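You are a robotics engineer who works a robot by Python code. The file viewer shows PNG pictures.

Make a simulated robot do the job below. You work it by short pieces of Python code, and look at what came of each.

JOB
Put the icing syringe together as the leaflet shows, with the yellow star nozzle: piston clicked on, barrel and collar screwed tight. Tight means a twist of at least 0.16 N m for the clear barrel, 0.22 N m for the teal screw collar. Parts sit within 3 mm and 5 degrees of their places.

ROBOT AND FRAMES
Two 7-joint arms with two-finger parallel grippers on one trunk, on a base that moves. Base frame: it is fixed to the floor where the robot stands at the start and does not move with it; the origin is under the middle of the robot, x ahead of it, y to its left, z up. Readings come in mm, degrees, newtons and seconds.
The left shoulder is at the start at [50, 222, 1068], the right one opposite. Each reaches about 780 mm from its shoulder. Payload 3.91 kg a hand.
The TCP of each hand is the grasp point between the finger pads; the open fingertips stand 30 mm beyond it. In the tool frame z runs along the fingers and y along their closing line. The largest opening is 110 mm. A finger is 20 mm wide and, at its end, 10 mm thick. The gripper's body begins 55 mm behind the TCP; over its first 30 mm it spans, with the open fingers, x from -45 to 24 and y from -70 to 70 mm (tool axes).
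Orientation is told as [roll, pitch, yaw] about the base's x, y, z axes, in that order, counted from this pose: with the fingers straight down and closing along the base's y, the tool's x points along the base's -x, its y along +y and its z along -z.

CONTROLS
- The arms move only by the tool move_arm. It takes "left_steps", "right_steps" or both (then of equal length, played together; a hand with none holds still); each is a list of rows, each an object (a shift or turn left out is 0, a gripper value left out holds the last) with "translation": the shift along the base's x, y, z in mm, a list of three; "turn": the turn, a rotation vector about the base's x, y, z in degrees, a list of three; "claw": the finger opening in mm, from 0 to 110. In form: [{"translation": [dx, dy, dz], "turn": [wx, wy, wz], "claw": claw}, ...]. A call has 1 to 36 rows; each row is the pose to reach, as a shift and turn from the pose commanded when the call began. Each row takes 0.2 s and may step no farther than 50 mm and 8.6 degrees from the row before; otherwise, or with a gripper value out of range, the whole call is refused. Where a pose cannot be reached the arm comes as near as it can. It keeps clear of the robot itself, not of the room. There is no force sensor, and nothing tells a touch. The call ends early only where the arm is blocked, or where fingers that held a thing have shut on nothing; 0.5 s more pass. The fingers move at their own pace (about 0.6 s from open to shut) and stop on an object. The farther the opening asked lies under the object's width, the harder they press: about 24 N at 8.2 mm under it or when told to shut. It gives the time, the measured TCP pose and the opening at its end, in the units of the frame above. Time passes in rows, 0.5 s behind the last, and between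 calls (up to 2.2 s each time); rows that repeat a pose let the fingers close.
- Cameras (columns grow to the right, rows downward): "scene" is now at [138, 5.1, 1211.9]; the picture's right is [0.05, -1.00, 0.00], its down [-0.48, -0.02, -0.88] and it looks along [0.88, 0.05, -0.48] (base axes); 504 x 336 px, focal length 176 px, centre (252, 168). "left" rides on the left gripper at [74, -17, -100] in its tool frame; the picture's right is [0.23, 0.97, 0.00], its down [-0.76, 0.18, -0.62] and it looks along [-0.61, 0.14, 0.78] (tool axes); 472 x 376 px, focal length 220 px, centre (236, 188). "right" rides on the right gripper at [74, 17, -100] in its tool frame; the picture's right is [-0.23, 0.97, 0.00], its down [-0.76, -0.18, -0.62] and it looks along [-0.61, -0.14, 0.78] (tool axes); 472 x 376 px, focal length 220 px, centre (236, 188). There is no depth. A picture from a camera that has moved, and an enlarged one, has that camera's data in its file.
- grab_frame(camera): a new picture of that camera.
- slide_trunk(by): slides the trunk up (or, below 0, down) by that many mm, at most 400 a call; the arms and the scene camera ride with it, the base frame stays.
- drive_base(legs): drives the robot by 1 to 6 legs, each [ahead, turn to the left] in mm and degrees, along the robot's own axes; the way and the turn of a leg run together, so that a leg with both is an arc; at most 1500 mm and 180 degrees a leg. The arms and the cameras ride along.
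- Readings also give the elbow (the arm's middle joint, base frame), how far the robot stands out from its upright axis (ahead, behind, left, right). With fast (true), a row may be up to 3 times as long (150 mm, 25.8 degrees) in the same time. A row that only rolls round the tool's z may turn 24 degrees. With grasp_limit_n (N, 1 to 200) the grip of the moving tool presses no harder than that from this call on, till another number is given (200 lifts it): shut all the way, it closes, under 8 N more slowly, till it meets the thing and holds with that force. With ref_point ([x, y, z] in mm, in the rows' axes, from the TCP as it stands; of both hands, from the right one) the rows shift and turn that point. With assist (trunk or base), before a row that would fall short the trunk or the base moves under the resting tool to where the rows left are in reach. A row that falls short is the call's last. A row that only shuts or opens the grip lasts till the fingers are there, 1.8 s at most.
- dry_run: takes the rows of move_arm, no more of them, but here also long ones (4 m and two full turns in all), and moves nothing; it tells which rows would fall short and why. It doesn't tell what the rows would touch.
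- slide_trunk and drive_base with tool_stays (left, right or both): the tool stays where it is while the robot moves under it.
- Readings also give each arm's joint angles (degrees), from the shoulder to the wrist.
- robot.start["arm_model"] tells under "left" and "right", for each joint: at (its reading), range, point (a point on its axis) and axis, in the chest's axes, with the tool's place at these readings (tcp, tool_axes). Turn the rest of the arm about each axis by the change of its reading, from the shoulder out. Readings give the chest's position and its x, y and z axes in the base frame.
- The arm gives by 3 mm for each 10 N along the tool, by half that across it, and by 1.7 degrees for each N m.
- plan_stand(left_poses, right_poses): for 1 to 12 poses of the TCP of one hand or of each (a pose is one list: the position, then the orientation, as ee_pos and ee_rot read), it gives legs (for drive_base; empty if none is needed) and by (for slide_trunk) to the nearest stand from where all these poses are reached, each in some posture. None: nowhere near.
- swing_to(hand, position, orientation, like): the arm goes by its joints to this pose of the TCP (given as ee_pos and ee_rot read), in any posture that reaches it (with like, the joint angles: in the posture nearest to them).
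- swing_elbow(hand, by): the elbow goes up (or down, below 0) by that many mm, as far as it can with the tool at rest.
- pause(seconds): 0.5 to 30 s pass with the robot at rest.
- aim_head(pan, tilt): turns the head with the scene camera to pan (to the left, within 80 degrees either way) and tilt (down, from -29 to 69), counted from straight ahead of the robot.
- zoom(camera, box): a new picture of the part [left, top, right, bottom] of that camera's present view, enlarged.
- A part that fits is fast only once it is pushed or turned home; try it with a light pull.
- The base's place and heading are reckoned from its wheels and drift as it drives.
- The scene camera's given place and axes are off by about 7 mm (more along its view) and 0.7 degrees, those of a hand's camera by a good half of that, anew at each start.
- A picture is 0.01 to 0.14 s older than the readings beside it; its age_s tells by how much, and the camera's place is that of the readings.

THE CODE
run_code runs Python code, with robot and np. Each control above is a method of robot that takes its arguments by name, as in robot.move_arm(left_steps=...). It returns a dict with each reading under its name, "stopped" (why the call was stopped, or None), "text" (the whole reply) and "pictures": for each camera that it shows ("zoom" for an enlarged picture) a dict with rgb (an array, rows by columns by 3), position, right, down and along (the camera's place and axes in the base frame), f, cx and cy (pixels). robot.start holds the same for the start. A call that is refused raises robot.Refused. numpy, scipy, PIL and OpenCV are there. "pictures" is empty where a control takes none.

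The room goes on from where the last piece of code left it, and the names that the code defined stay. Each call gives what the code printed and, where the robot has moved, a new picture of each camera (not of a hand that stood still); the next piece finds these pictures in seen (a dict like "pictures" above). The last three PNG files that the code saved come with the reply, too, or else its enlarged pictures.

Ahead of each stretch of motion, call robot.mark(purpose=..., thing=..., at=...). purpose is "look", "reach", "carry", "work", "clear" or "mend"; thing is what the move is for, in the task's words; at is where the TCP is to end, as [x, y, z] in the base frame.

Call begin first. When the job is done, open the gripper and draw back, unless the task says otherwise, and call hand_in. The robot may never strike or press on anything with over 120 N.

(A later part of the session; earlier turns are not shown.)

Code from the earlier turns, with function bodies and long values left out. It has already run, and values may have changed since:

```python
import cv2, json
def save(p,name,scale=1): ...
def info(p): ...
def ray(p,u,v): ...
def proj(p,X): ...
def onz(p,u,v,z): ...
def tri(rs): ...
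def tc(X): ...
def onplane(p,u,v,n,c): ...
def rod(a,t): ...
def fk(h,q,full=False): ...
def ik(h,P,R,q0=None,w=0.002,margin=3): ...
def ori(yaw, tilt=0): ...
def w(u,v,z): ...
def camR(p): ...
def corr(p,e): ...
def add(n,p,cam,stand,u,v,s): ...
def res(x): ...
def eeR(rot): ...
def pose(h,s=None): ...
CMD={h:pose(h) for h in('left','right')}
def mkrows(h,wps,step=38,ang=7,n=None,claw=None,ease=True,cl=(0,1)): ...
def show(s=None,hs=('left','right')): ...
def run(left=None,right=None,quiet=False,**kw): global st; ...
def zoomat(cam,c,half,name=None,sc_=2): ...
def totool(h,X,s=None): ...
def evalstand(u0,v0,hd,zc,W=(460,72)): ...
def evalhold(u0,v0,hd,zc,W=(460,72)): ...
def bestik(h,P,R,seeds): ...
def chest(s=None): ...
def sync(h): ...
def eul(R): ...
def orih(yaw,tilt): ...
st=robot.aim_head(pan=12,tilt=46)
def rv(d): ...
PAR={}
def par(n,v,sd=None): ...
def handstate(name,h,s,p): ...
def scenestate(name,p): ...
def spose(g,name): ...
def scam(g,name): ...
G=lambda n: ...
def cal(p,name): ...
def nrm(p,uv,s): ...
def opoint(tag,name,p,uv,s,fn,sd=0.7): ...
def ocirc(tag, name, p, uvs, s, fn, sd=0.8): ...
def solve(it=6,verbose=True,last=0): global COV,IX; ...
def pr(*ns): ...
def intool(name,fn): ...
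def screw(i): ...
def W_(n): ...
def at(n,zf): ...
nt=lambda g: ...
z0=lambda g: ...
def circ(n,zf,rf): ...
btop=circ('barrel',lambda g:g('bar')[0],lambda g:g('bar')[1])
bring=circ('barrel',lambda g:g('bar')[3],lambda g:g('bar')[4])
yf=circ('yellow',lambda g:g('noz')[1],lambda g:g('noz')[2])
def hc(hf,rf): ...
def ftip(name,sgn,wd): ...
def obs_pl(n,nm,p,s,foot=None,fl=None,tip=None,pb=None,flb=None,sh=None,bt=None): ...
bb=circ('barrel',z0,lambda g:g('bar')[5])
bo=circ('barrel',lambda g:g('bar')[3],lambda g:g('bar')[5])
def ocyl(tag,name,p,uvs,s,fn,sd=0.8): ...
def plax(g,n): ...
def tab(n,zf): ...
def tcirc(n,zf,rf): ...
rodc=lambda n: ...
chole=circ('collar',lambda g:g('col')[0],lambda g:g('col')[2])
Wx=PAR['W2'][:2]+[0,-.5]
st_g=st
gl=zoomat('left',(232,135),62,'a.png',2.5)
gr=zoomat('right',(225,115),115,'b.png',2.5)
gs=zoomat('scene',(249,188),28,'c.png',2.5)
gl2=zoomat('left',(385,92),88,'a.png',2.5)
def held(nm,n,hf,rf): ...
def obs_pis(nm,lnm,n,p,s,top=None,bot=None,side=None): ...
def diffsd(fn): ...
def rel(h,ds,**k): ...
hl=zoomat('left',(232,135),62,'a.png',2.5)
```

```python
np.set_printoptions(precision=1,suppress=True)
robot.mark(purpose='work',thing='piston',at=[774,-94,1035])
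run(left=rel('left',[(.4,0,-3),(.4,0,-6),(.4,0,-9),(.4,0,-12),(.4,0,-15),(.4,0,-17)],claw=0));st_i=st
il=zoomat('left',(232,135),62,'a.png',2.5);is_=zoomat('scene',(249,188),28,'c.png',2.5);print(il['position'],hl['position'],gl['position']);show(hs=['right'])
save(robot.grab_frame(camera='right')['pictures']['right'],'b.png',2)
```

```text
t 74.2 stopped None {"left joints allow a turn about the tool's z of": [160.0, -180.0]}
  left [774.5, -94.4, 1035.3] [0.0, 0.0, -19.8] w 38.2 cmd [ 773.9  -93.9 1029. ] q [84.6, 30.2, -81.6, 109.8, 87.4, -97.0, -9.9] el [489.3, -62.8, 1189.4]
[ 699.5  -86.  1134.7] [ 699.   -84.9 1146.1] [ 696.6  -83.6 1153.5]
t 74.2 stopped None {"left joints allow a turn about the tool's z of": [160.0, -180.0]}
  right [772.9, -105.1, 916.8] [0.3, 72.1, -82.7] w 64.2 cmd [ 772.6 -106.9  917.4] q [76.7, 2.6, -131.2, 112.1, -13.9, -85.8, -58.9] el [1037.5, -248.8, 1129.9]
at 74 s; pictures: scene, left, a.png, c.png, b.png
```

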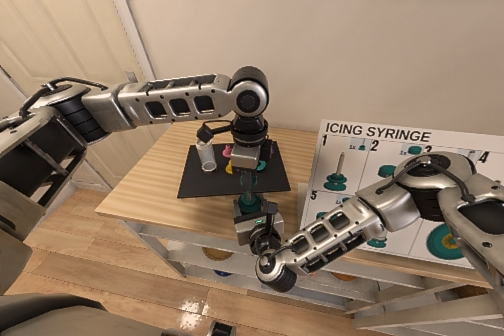

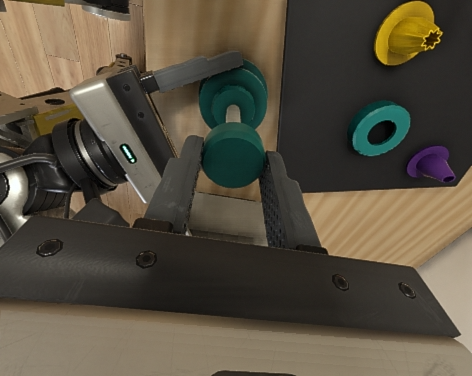

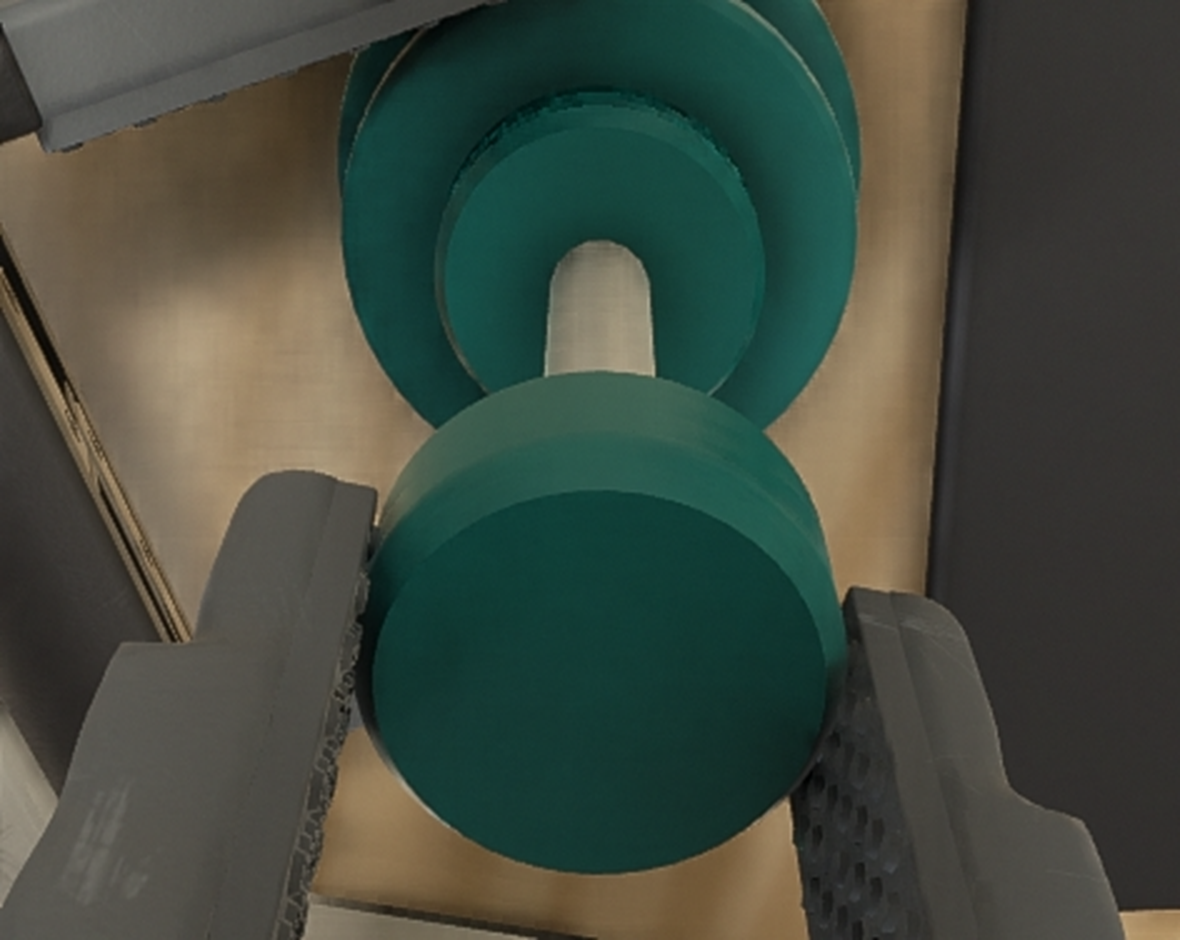

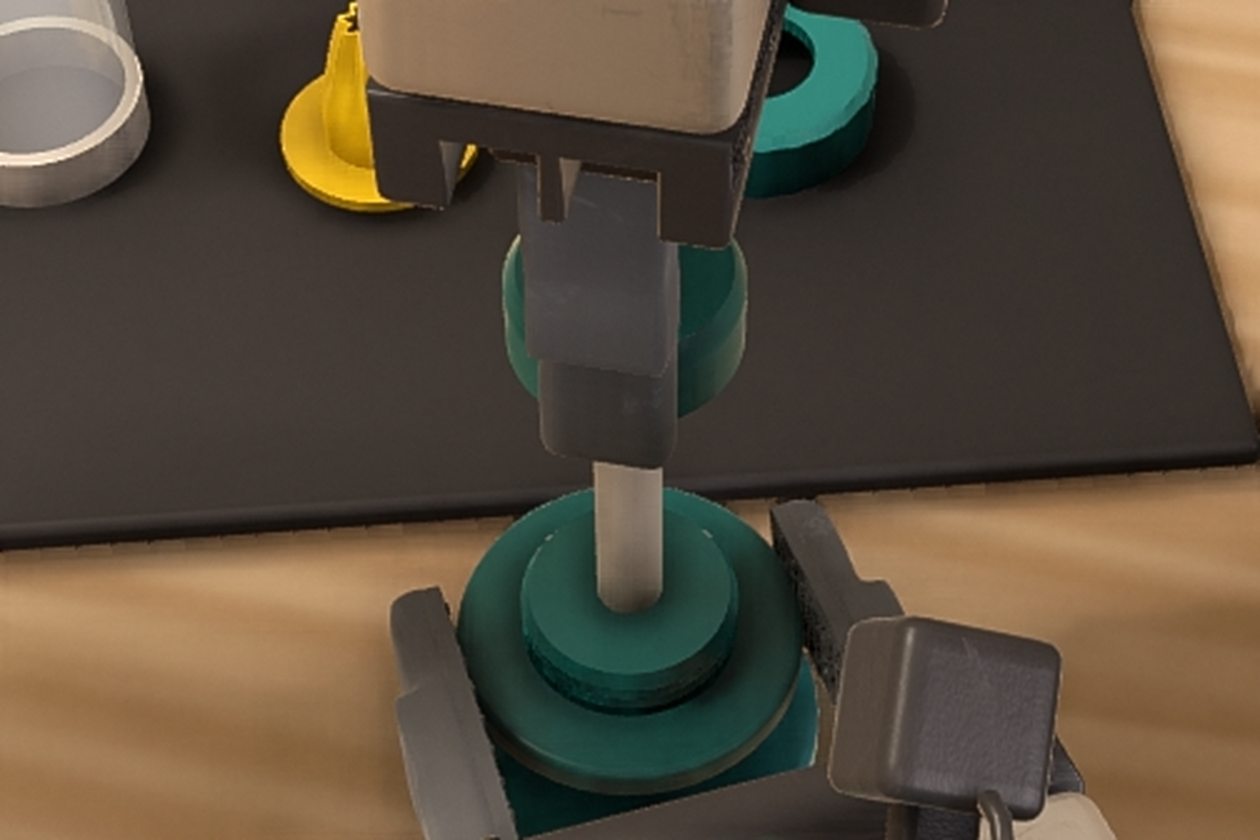

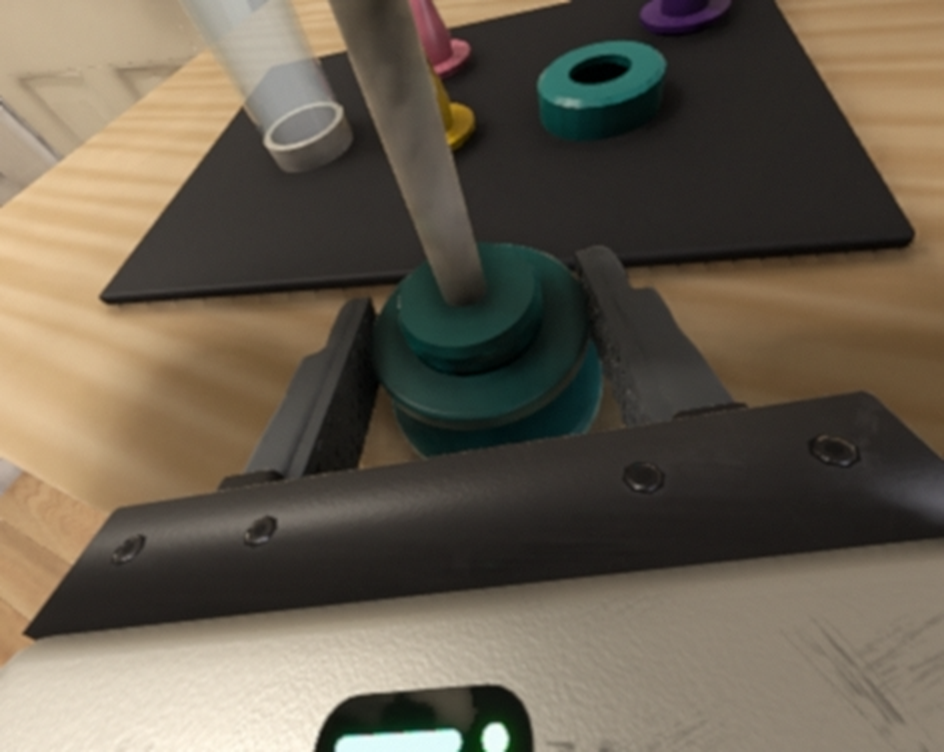

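```python
robot.mark(purpose='work',thing='piston, light pull to check the click',at=[774,-94,1038])
run(left=rel('left',[(0,0,4),(0,0,7.5),(0,0,9.5)],claw=0));st_j=st
jl=zoomat('left',(232,135),62,'a.png',2.5);js=zoomat('scene',(249,188),28,'c.png',2.5);print(jl['position']);show(hs=['right'])
def shift(pa,pb,box,s=2.5):
    x0,y0,x1,y1=[int(v/s) for v in box]
    A=cv2.GaussianBlur(cv2.cvtColor(pa['rgb'],cv2.COLOR_RGB2GRAY).astype(np.float32),(0,0),1);B=cv2.GaussianBlur(cv2.cvtColor(pb['rgb'],cv2.COLOR_RGB2GRAY).astype(np.float32),(0,0),1)
    T=A[y0:y1,x0:x1];m=cv2.matchTemplate(B,T,cv2.TM_CCOEFF_NORMED);_,mx,_,(x,y)=cv2.minMaxLoc(m)
    M=np.float32([[1,0,x],[0,1,y]]);cc,M=cv2.findTransformECC(T,B,M,cv2.MOTION_TRANSLATION,(3,100,1e-6),None,1)
    return (M[:,2]-[x0,y0]).round(2).tolist(),round(cc,3)
print('flange',shift(is_,js,(470,470,780,600)),'left finger',shift(is_,js,(495,330,750,470)),'mat',shift(is_,js,(1100,380,1250,500)),'barrel',shift(is_,js,(20,20,170,220)))
print('boss in left cam',shift(il,jl,(430,80,770,340)))
```

```text
t 75.1 stopped None {"left joints allow a turn about the tool's z of": [160.0, -180.0]}
  left [773.9, -95.0, 1037.8] [0.0, 0.0, -19.8] w 38.2 cmd [ 773.9  -93.9 1038.5] q [84.7, 30.2, -81.4, 110.1, 87.6, -97.3, -9.7] el [489.9, -64.3, 1192.1]
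[ 698.2  -85.4 1135.9]
t 75.1 stopped None {"left joints allow a turn about the tool's z of": [160.0, -180.0]}
  right [773.3, -106.5, 918.4] [0.1, 72.4, -82.8] w 64.2 cmd [ 772.6 -106.9  917.4] q [76.8, 2.6, -131.0, 112.4, -13.8, -86.0, -59.0] el [1037.5, -248.8, 1129.9]
flange ([-1.26, -0.68], 0.983) left finger ([-1.22, -1.51], 0.987) mat ([0.04, -0.11], 1.0) barrel ([-0.42, -0.28], 0.999)
boss in left cam ([0.3, 0.0], 0.999)
at 75 s; pictures: scene, a.png, c.png
```

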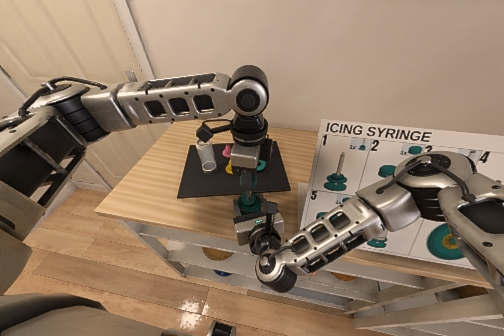

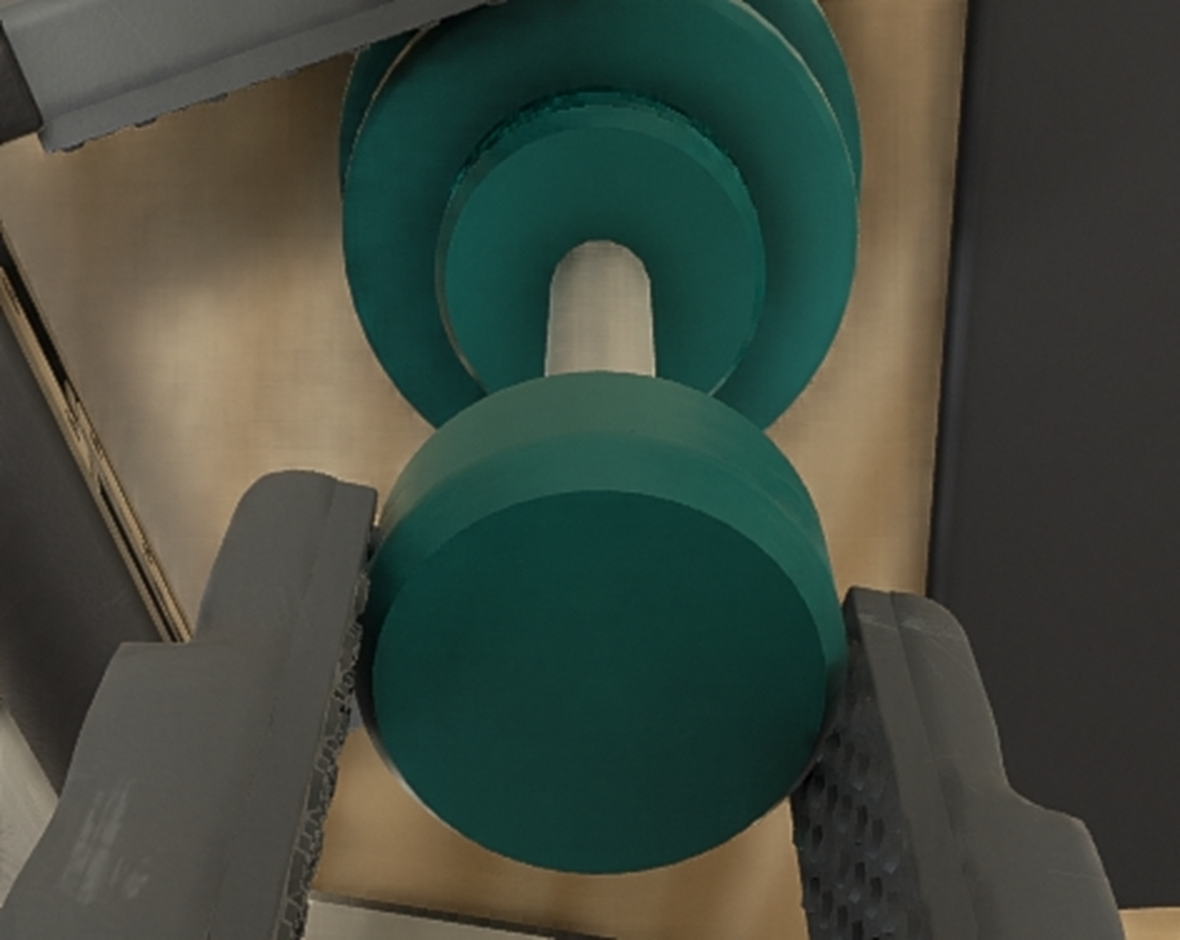

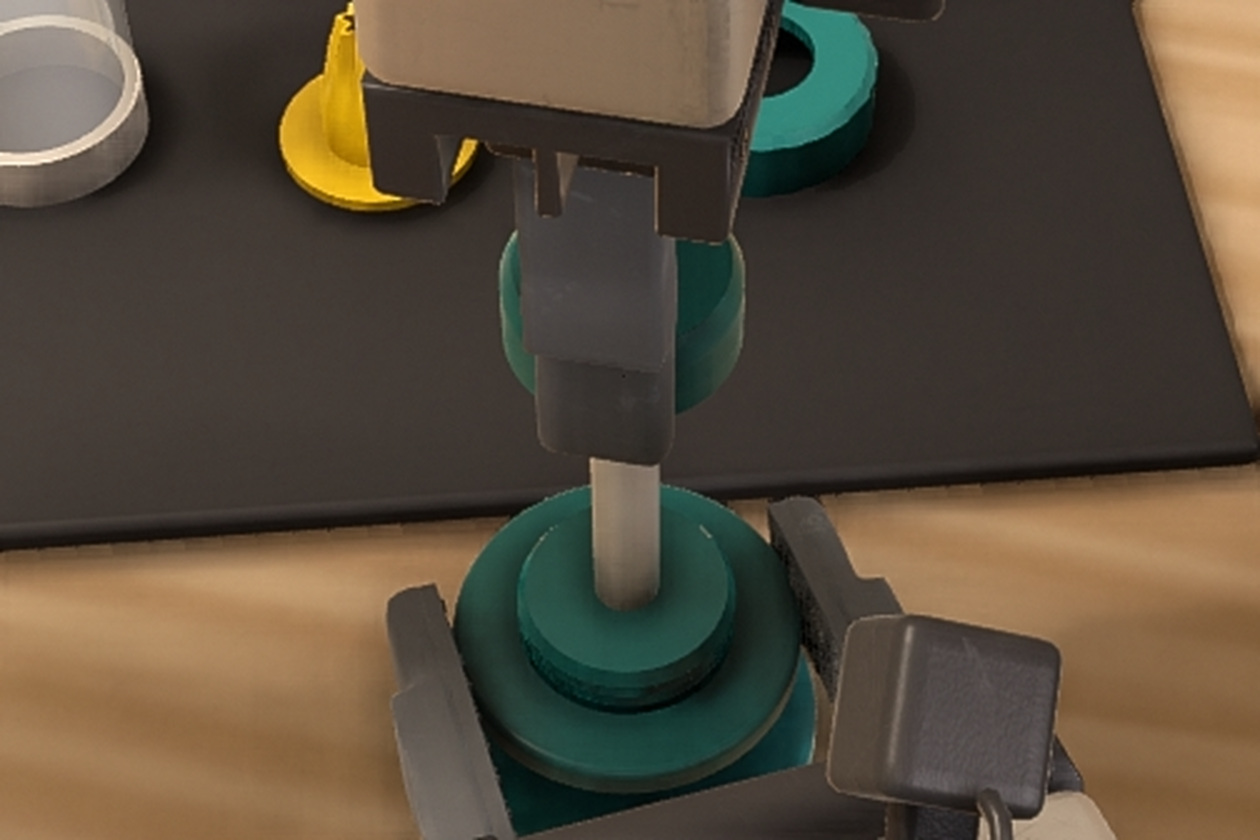

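```python
robot.mark(purpose='clear',thing='piston',at=[774,-94,1060])
run(left=rel('left',[(0,0,-3.5)],claw=0)+rel('left',[(0,0,-3.5)],claw=66))
robot.mark(purpose='reach',thing='clear barrel',at=[656,81,1000])
run(left=mkrows('left',[([772,-85,1066],ori(-14)),([715,0,1078],ori(28)),([656.3,81.4,1056],ori(65))],step=36,ang=7.6,claw=70));st_k=st
kl=zoomat('left',(234,125),62,'a.png',2.5);ks=zoomat('scene',(228,172),48,'c.png',2.5);kr=zoomat('right',(225,115),115,'b.png',2.5)
```

```text
t 75.8 stopped None {"left joints allow a turn about the tool's z of": [160.0, -180.0]}
  left [774.3, -94.8, 1035.3] [0.0, 0.0, -19.8] w 66.1 cmd [ 773.9  -93.9 1035. ] q [84.6, 30.0, -81.5, 109.9, 87.4, -97.1, -9.7] el [487.0, -63.9, 1192.1]
t 78.9 stopped None {"left joints allow a turn about the tool's z of": [200.0, -130.0]}
  left [655.4, 81.3, 1056.4] [-0.1, 0.1, 65.1] w 70.6 cmd [ 656.3   81.4 1056. ] q [87.5, 44.0, -80.0, 83.6, 87.2, -98.0, 35.0] el [416.7, -78.5, 1207.7]
at 79 s; pictures: scene, left, a.png, c.png, b.png
```

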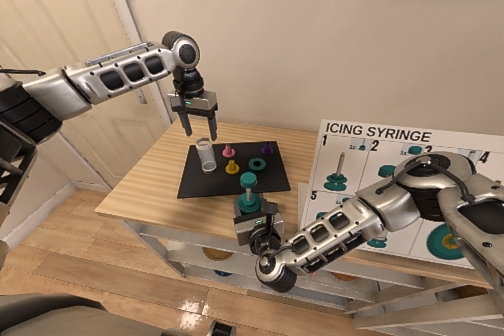

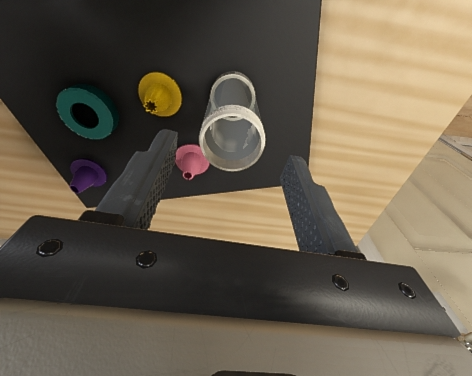

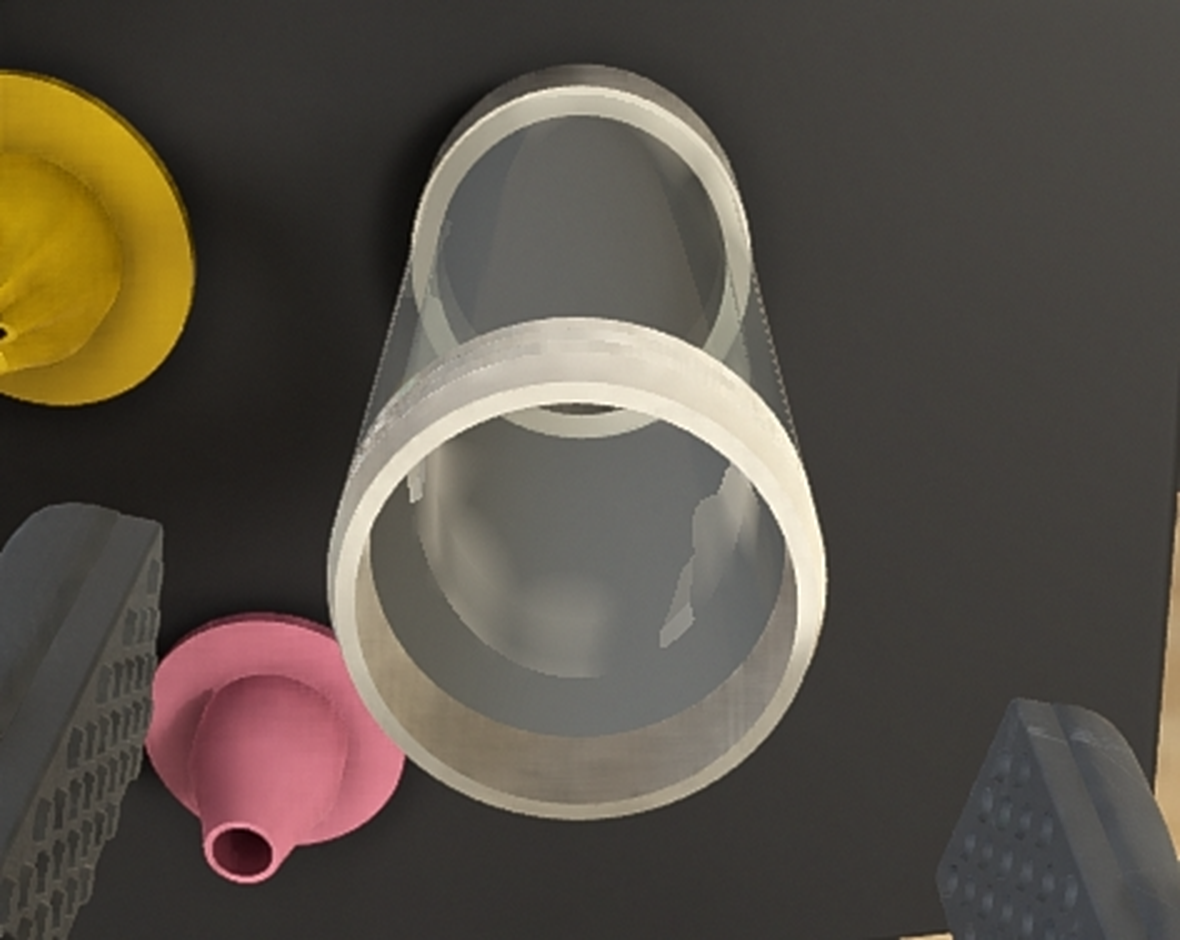

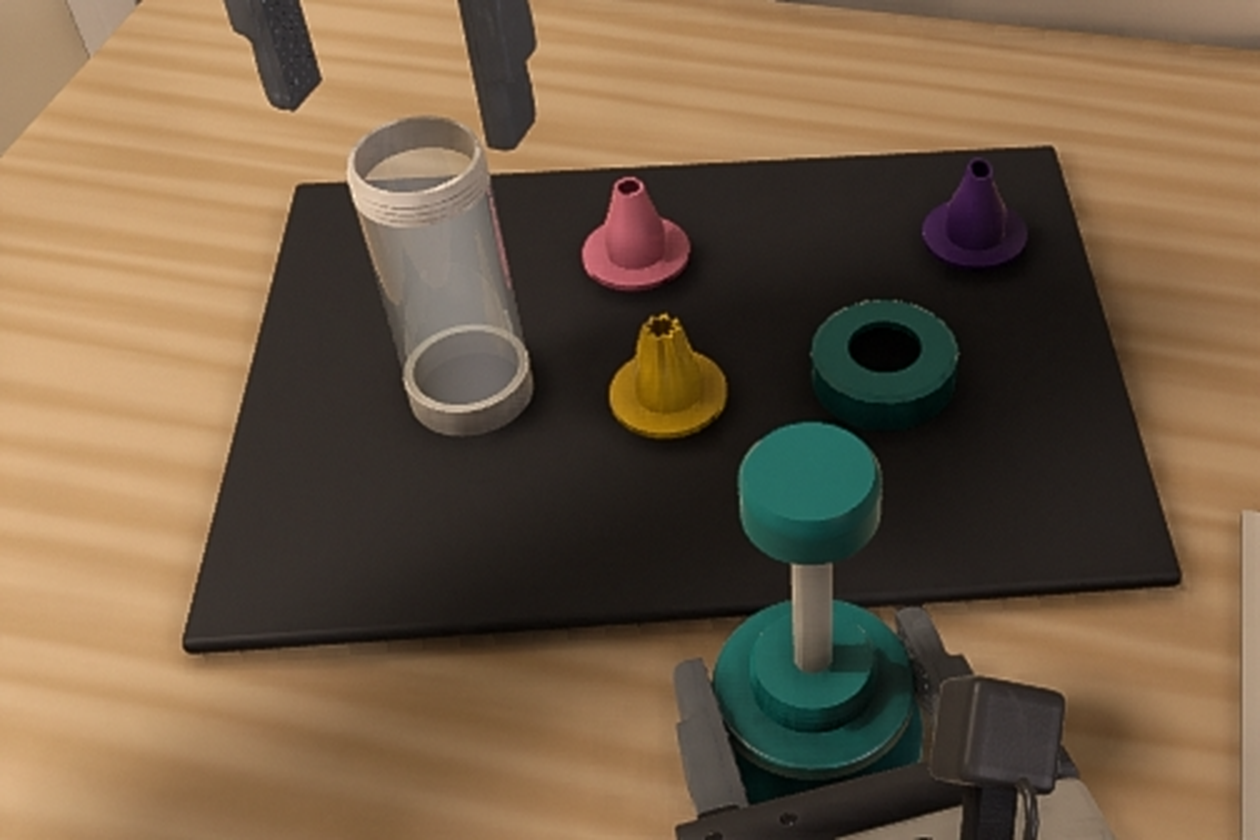

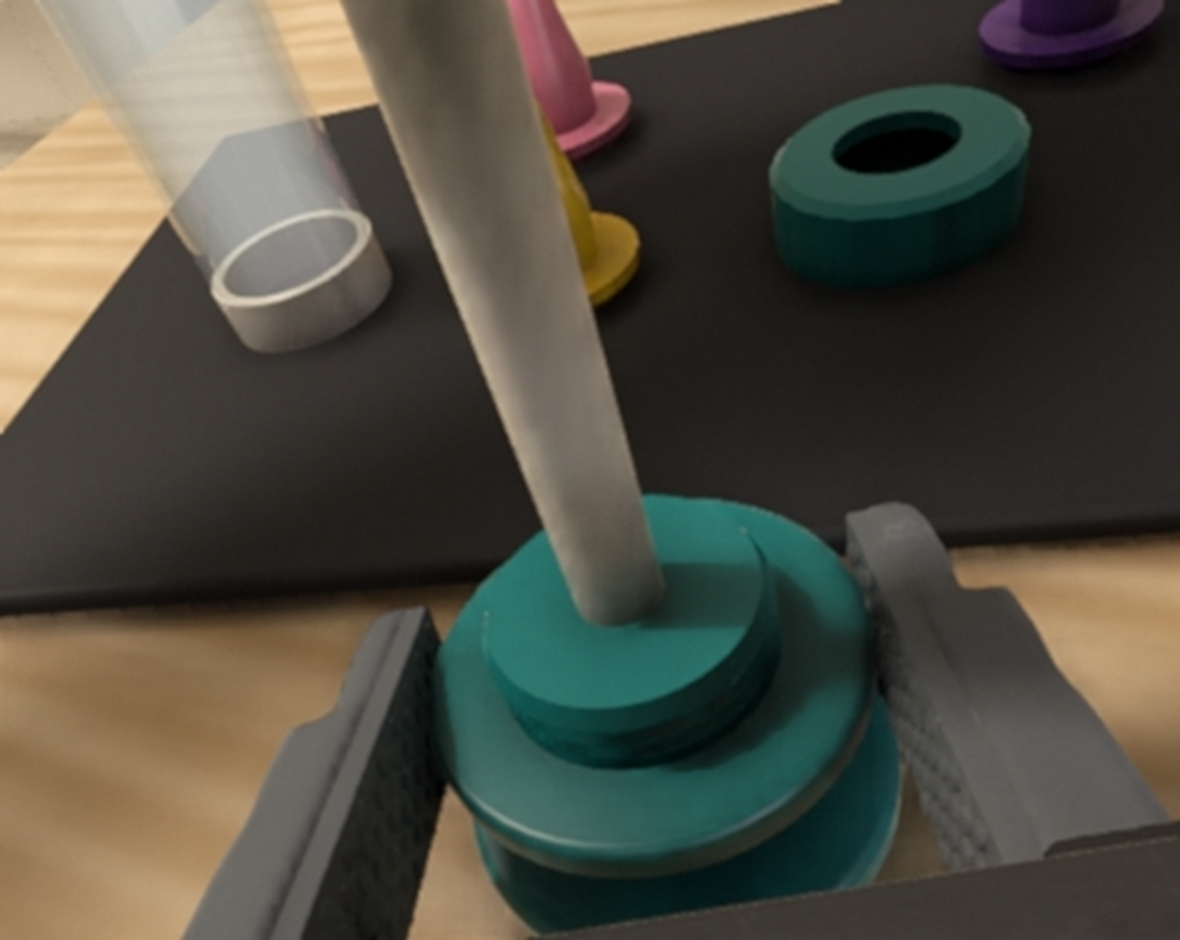

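```python
handstate('Lk','left',st_k,kl)
ocirc('btop','Lk',kl,[(355,603),(577,402),(798,603),(577,804)],2.5,btop)
ocirc('bring','Lk',kl,[(436,265),(582,114),(727,265),(580,414)],2.5,bring)
ocirc('bo','Lk',kl,[(412,262),(582,85),(751,262),(580,438)],2.5,bo)
ocirc('bb','Lk',kl,[(582,64)],2.5,bb)
opoint('ptip','Lk',kl,(242,852),2.5,at('pink',nt))
np.set_printoptions(precision=2,suppress=True)
solve(3);pr('bar','barrel','zmat','noz','col','collar','yellow')
print(diffsd(lambda g:at('barrel',lambda g:g('bar')[0])(g)-spose(g,'Lk')[0]),spose(G,'Lk')[0],eul(spose(G,'Lk')[1]))
```

```text
step 0.001 big: [] 
bar [119.82  20.84  22.    14.05  20.92  24.44] +- [  0.48   0.11 300.     0.56   0.14   0.15]
barrel [656.38  81.3 ] +- [0.34 0.51]
zmat [888.77] +- [0.68]
noz [42.2   6.87 23.21] +- [0.55 0.83 0.19]
col [17.66 29.82 14.71] +- [0.49 0.31 0.16]
collar [822.68  63.74] +- [0.48 0.61]
yellow [734.84  63.21] +- [0.33 0.57]
(array([  0.34,   0.13, -47.25]), array([0.22, 0.45, 0.71])) [ 656.03   81.17 1055.84] [-0.    0.07 65.08]
at 79 s; pictures: none, as the robot has not moved
```

```python
np.set_printoptions(precision=1,suppress=True)
run(left=mkrows('left',[(CMD['left'][0]+[.3,.1,-54],None)],step=26,claw=64));st_m=st
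ml=zoomat('left',(234,165),85,'a.png',2.5)
```

```text
t 80.1 stopped None {"left joints allow a turn about the tool's z of": [200.0, -140.0]}
  left [654.9, 80.4, 1001.7] [0.0, 0.1, 65.1] w 64.2 cmd [ 656.6   81.5 1002. ] q [81.6, 44.3, -81.3, 84.0, 83.7, -92.2, 35.0] el [416.0, -81.1, 1181.0]
at 80 s; pictures: scene, left, a.png
```

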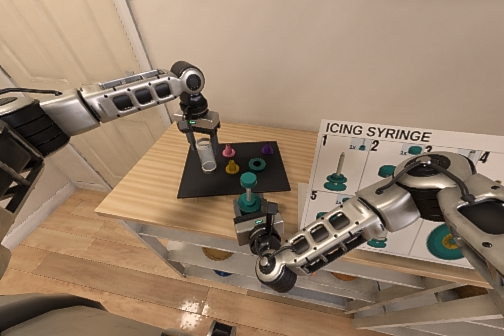

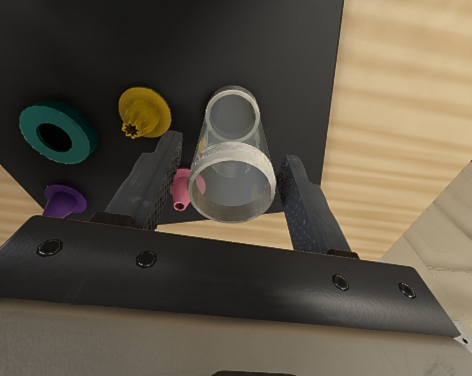

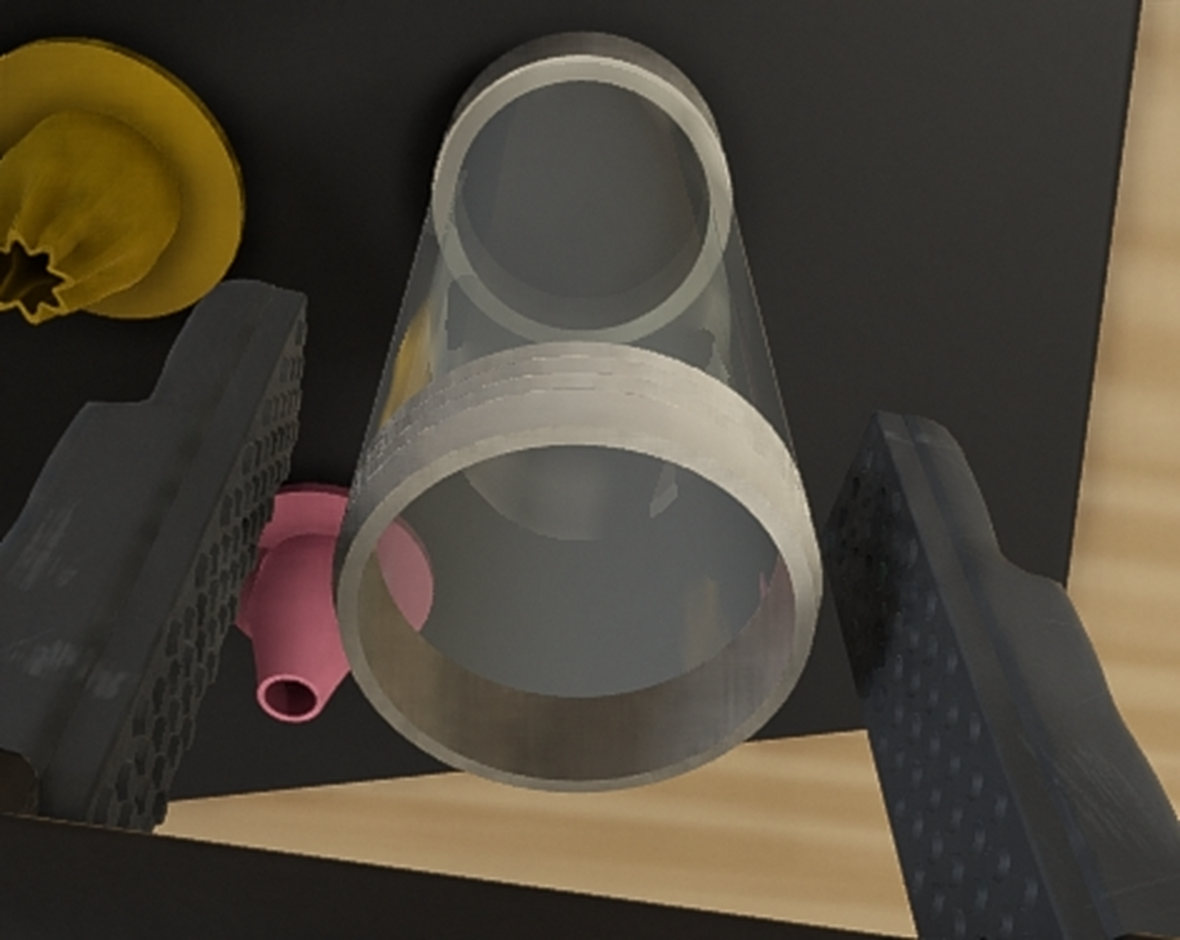

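```python
handstate('Lm','left',st_m,ml)
ocirc('btop','Lm',ml,[(357,612),(578,444),(798,612),(578,780)],2.5,btop)
ocirc('bring','Lm',ml,[(454,205),(582,80),(710,205),(582,331)],2.5,bring)
ocirc('bo','Lm',ml,[(433,203),(582,54),(732,203)],2.5,bo);ocirc('bb','Lm',ml,[(582,31)],2.5,bb)
opoint('ptip','Lm',ml,(290,697),2.5,at('pink',nt))
solve(3);d_,sd_=diffsd(lambda g:at('barrel',lambda g:g('bar')[0])(g)-spose(g,'Lm')[0]);print(d_.round(2).tolist(),sd_)
rows=[]
if np.hypot(*d_[:2])>.5: rows=rel('left',[(d_[0],d_[1],0)],claw=64)
else: d_=d_*0
rows+=rel('left',[(d_[0],d_[1],0)],claw=0)
run(left=rows,grasp_limit_n=12);st_n=st
nl=zoomat('left',(234,165),85,'a.png',2.5);show(hs=['right'])
```

```text
step 0.001 big: [] 
[0.43, 1.11, 6.31] [0.2 0.4 0.6]
t 81.4 stopped None {"left joints allow a turn about the tool's z of": [200.0, -140.0]}
  left [656.3, 83.3, 1003.1] [-0.1, 0.1, 65.1] w 47.7 cmd [ 657.    82.6 1002. ] q [81.7, 44.0, -81.2, 83.5, 83.7, -92.3, 34.7] el [418.1, -80.8, 1185.4]
t 81.4 stopped None {"left joints allow a turn about the tool's z of": [200.0, -140.0]}
  right [773.7, -106.5, 916.8] [0.4, 72.3, -82.7] w 64.2 cmd [ 772.6 -106.9  917.4] q [76.7, 2.6, -131.2, 112.2, -13.9, -86.0, -58.9] el [1034.1, -251.1, 1131.7]
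at 81 s; pictures: scene, left, a.png
```

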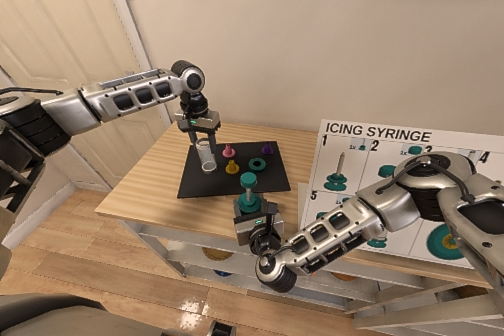

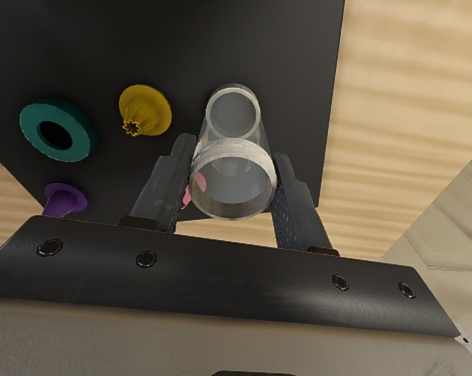

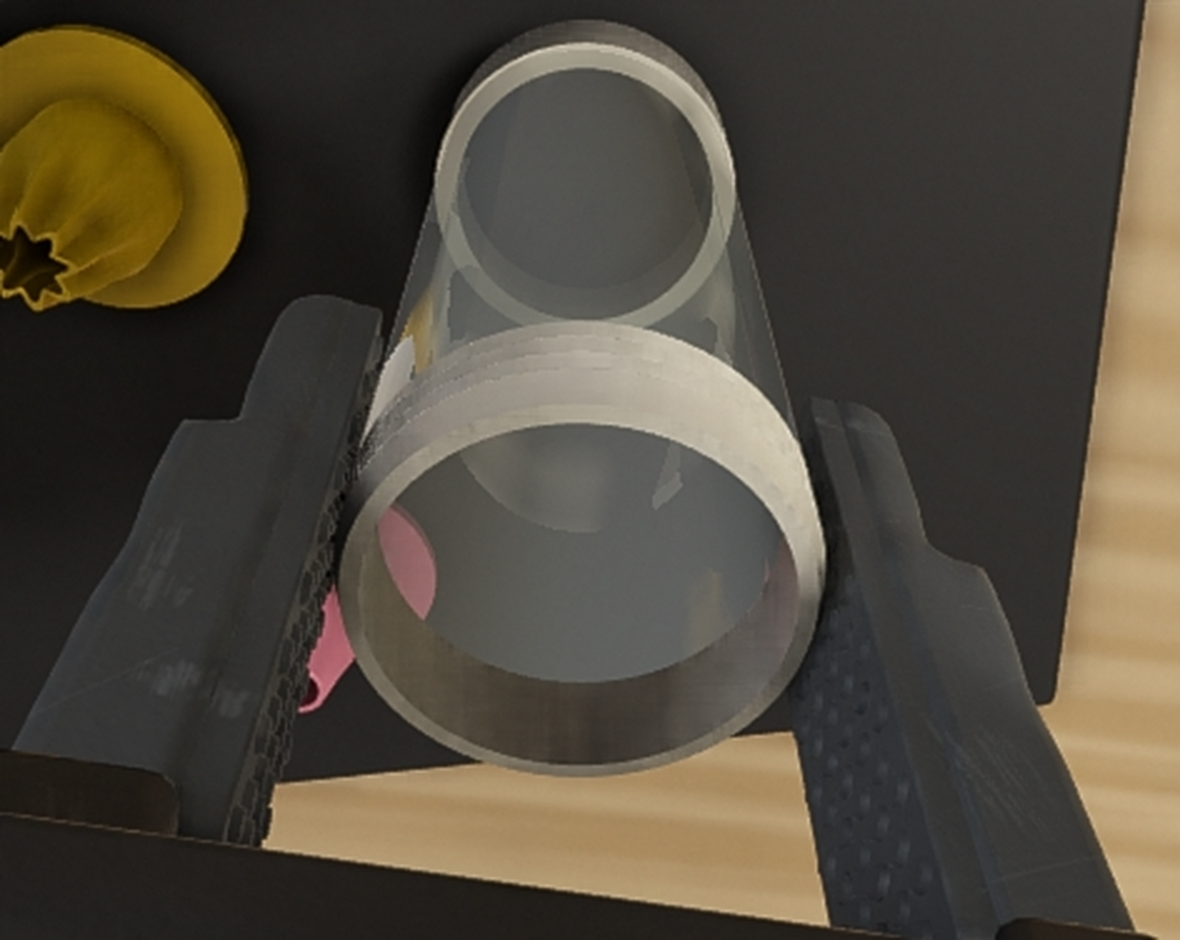

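```python
Wx=PAR['W2'][:2].copy();Rb_=ori(150);Pt=np.r_[Wx,1142]-Rb_[:,0]*2
rows=mkrows('left',[([658,80,1065],ori(80)),([712,-5,1152],ori(118)),([Pt[0]-4,Pt[1]+6,1153],ori(146)),(Pt,Rb_)],step=32,ang=7,claw=0)
d=robot.dry_run(left_steps=rows);print(len(rows),d['text'])
if 'every row' in d['text']:
    robot.mark(purpose='carry',thing='clear barrel',at=[*Wx.round(),1036])
    run(left=rows);st_o=st
    ol=zoomat('left',(234,115),50,'a.png',2.5);os_=zoomat('scene',(249,178),32,'c.png',2.5);ol2=zoomat('left',(234,165),85,'b.png',2.5)
```

```text
14 every row is in reach
t 84.6 stopped None {"left joints allow a turn about the tool's z of": [330.0, -50.0]}
  left [769.7, -93.8, 1141.0] [0.1, -0.1, 149.9] w 47.7 cmd [ 769.3  -92.  1142. ] q [105.2, 30.4, -85.0, 105.9, 106.2, -98.4, 157.9] el [485.8, -71.1, 1285.8]
at 85 s; pictures: scene, left, a.png, c.png, b.png
```

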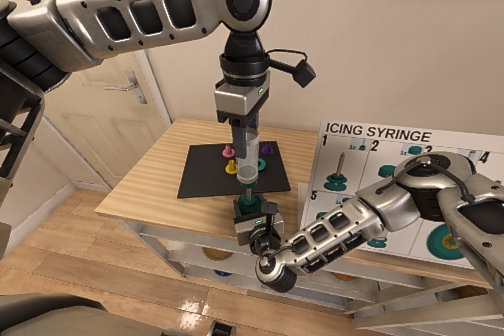

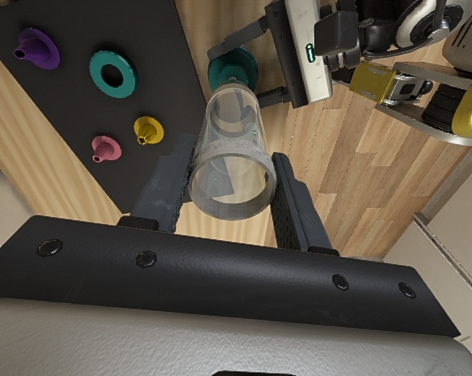

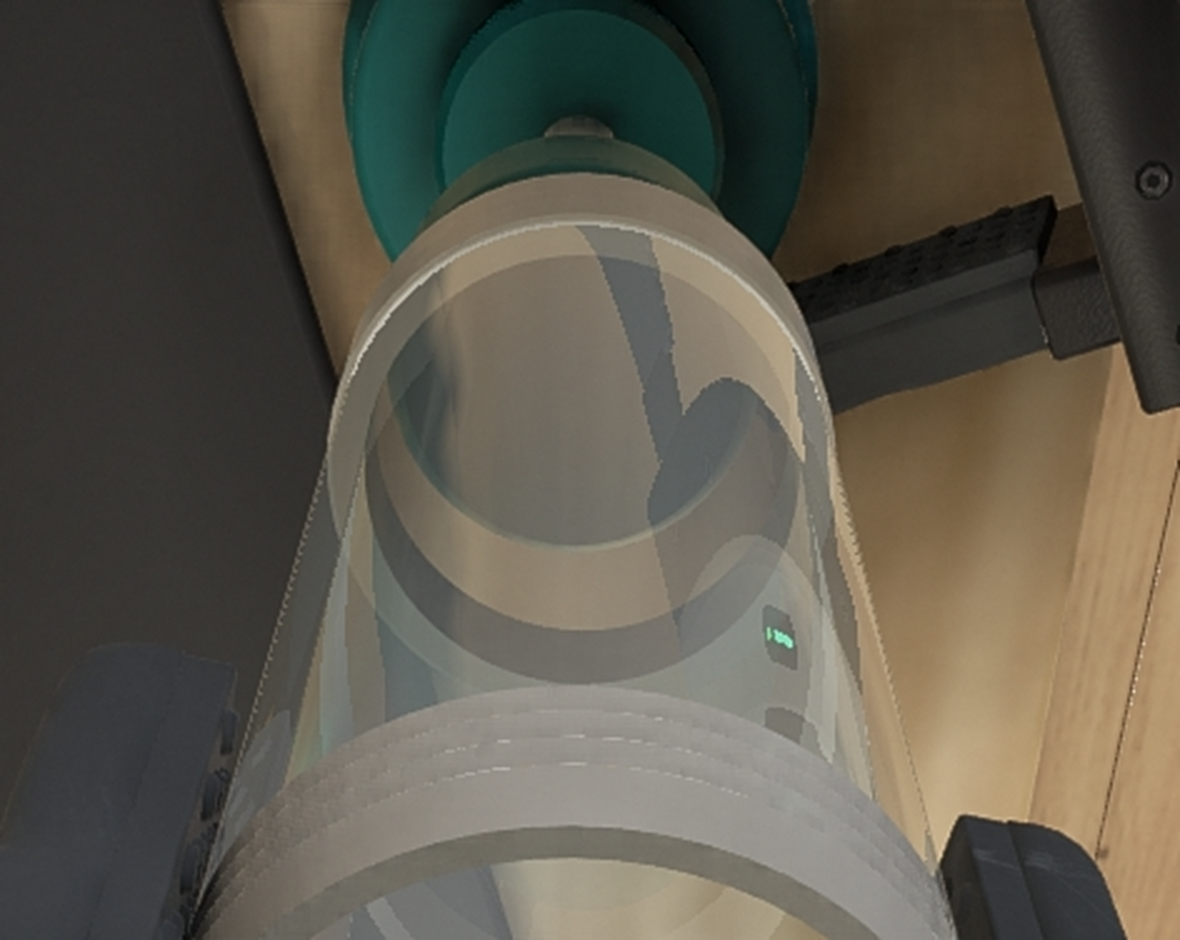

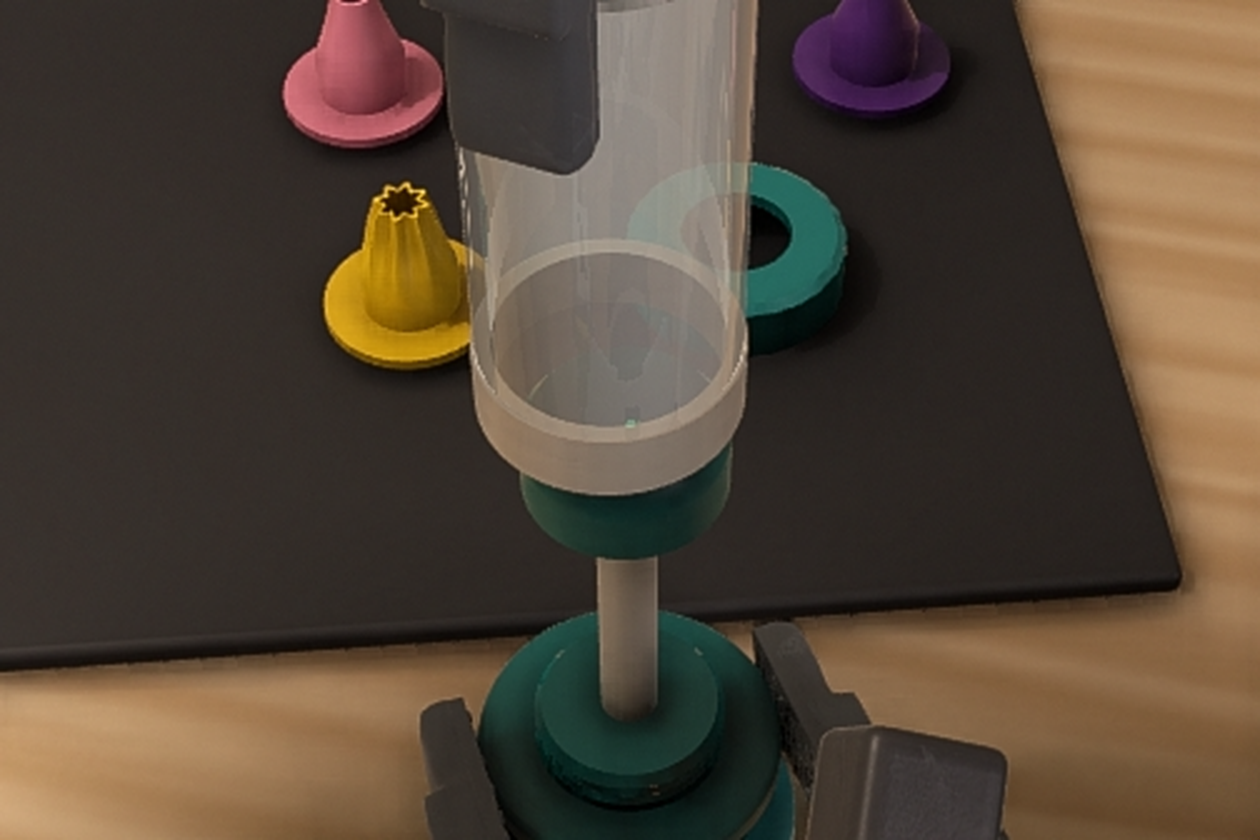

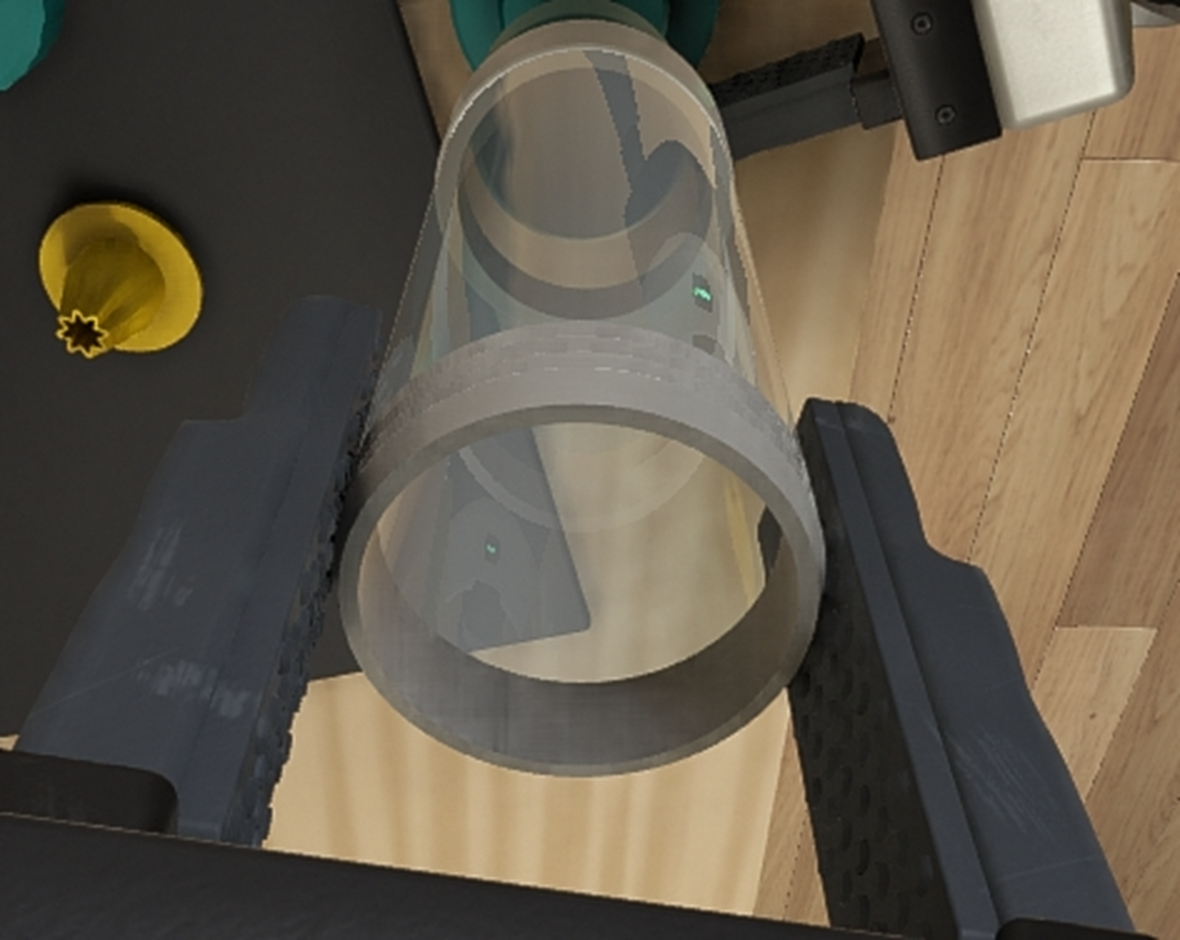

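```python
handstate('Lo','left',st_o,ol);scenestate('Ho',os_)
par('hb',[2,0,113.5,0,0],[4,.2,4,.5,.5])
hb=lambda nm,hf,rf:held(nm,'hb',hf,rf)
B=lambda i:(lambda g:g('bar')[i])
ocirc('btop','Lo',ol2,[(359,592),(581,421),(803,592),(581,763)],2.5,hb('Lo',B(0),B(1)))
ocirc('bring','Lo',ol,[(365,468),(582,255),(799,468),(582,685)],2.5,hb('Lo',B(3),B(4)),1.2)
ocirc('bb','Lo',ol,[(582,173),(400,255),(764,255)],2.5,hb('Lo',z0,B(5)),1.2)
ocirc('bo','Lo',ol,[(328,465),(836,465)],2.5,hb('Lo',B(3),B(5)),1.2)
ocirc('bring','Ho',os_,[(490,340),(610,253),(729,340),(610,427)],2.5,hb('Lo',B(3),B(4)))
ocirc('bo','Ho',os_,[(470,338),(610,239),(749,338),(610,443)],2.5,hb('Lo',B(3),B(5)))
ocirc('bb','Ho',os_,[(610,495)],2.5,hb('Lo',z0,B(5)))
par('W3',PAR['W2'],[.6,.6,.25,.25])
pbot=lambda n:tcirc(n,lambda g:g('plu2')[2],lambda g:g('pis')[1])
ocyl('pside','Ho',os_,[(521,485),(731,470)],2.5,pbot('W3'),.6);ocirc('pbot','Ho',os_,[(626,559)],2.5,pbot('W3'),1.5)
ocirc('pbot','Lo',ol,[(580,136),(445,193),(712,198)],2.5,pbot('W3'),2)
obs_pl('W3','Lo',ol,2.5,foot=[(579,116)],fl=[(347,110),(812,110)],bt=[(580,10)])
obs_pl('W3','Ho',os_,2.5,foot=[(629,720)],fl=[(478,740),(781,740)],bt=[(630,774)]);ocyl('rod','Ho',os_,[(597,570),(658,570)],2.5,rodc('W3'),.6)
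opoint('ytip','Ho',os_,(403,201),2.5,at('yellow',nt));opoint('ytip','Lo',ol2,(82,333),2.5,at('yellow',nt))
np.set_printoptions(precision=2,suppress=True)
solve(3);pr('hb','W3','ztab','plu','plu2','pis')
print(diffsd(lambda g:tab('W3',lambda g:g('plu2')[2]+g('pis')[0])(g)-hb('Lo',z0,z0)(g)[0]),np.degrees(hb('Lo',z0,z0)(G)[1][:2]),spose(G,'Lo')[0])
```

```text
step 0.001 big: [] 
hb [ -0.05   0.07 114.24  -0.25  -0.  ] +- [0.34 0.13 0.61 0.14 0.09]
W3 [770.89 -93.17   0.05  -0.13] +- [0.36 0.38 0.15 0.19]
ztab [879.37] +- [0.64]
plu [132.34  49.07  36.73   8.    36.96  33.07  19.5    6.02] +- [  0.53   0.4    0.43 300.     0.12   0.11 300.     0.04]
plu2 [ 30.33  18.8  123.28] +- [0.58 0.11 0.63]
pis [17.16 19.8 ] +- [0.41 0.09]
(array([ 2.5 , -0.01, -7.58]), array([0.23, 0.4 , 0.78])) [ 0.29 -0.16] [ 768.75  -93.5  1141.63]
at 85 s; pictures: none, as the robot has not moved
```

```python
np.set_printoptions(precision=1,suppress=True)
run(left=[dict(translation=[1.5,0,-3],turn=[0,-.15,0],claw=0),dict(translation=[2.0,0,-7],turn=[0,-.25,0],claw=0)]);st_p=st
pl_=zoomat('left',(234,115),50,'a.png',2.5);ps=zoomat('scene',(249,178),32,'c.png',2.5)
```

```text
t 85.4 stopped None {"left joints allow a turn about the tool's z of": [330.0, -10.0]}
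  left [771.8, -92.4, 1136.0] [0.1, -0.1, 149.8] w 47.7 cmd [ 771.3  -92.  1135. ] q [104.4, 30.1, -85.5, 106.1, 105.4, -97.7, 158.1] el [488.1, -70.5, 1280.1]
at 85 s; pictures: scene, left, a.png, c.png
```

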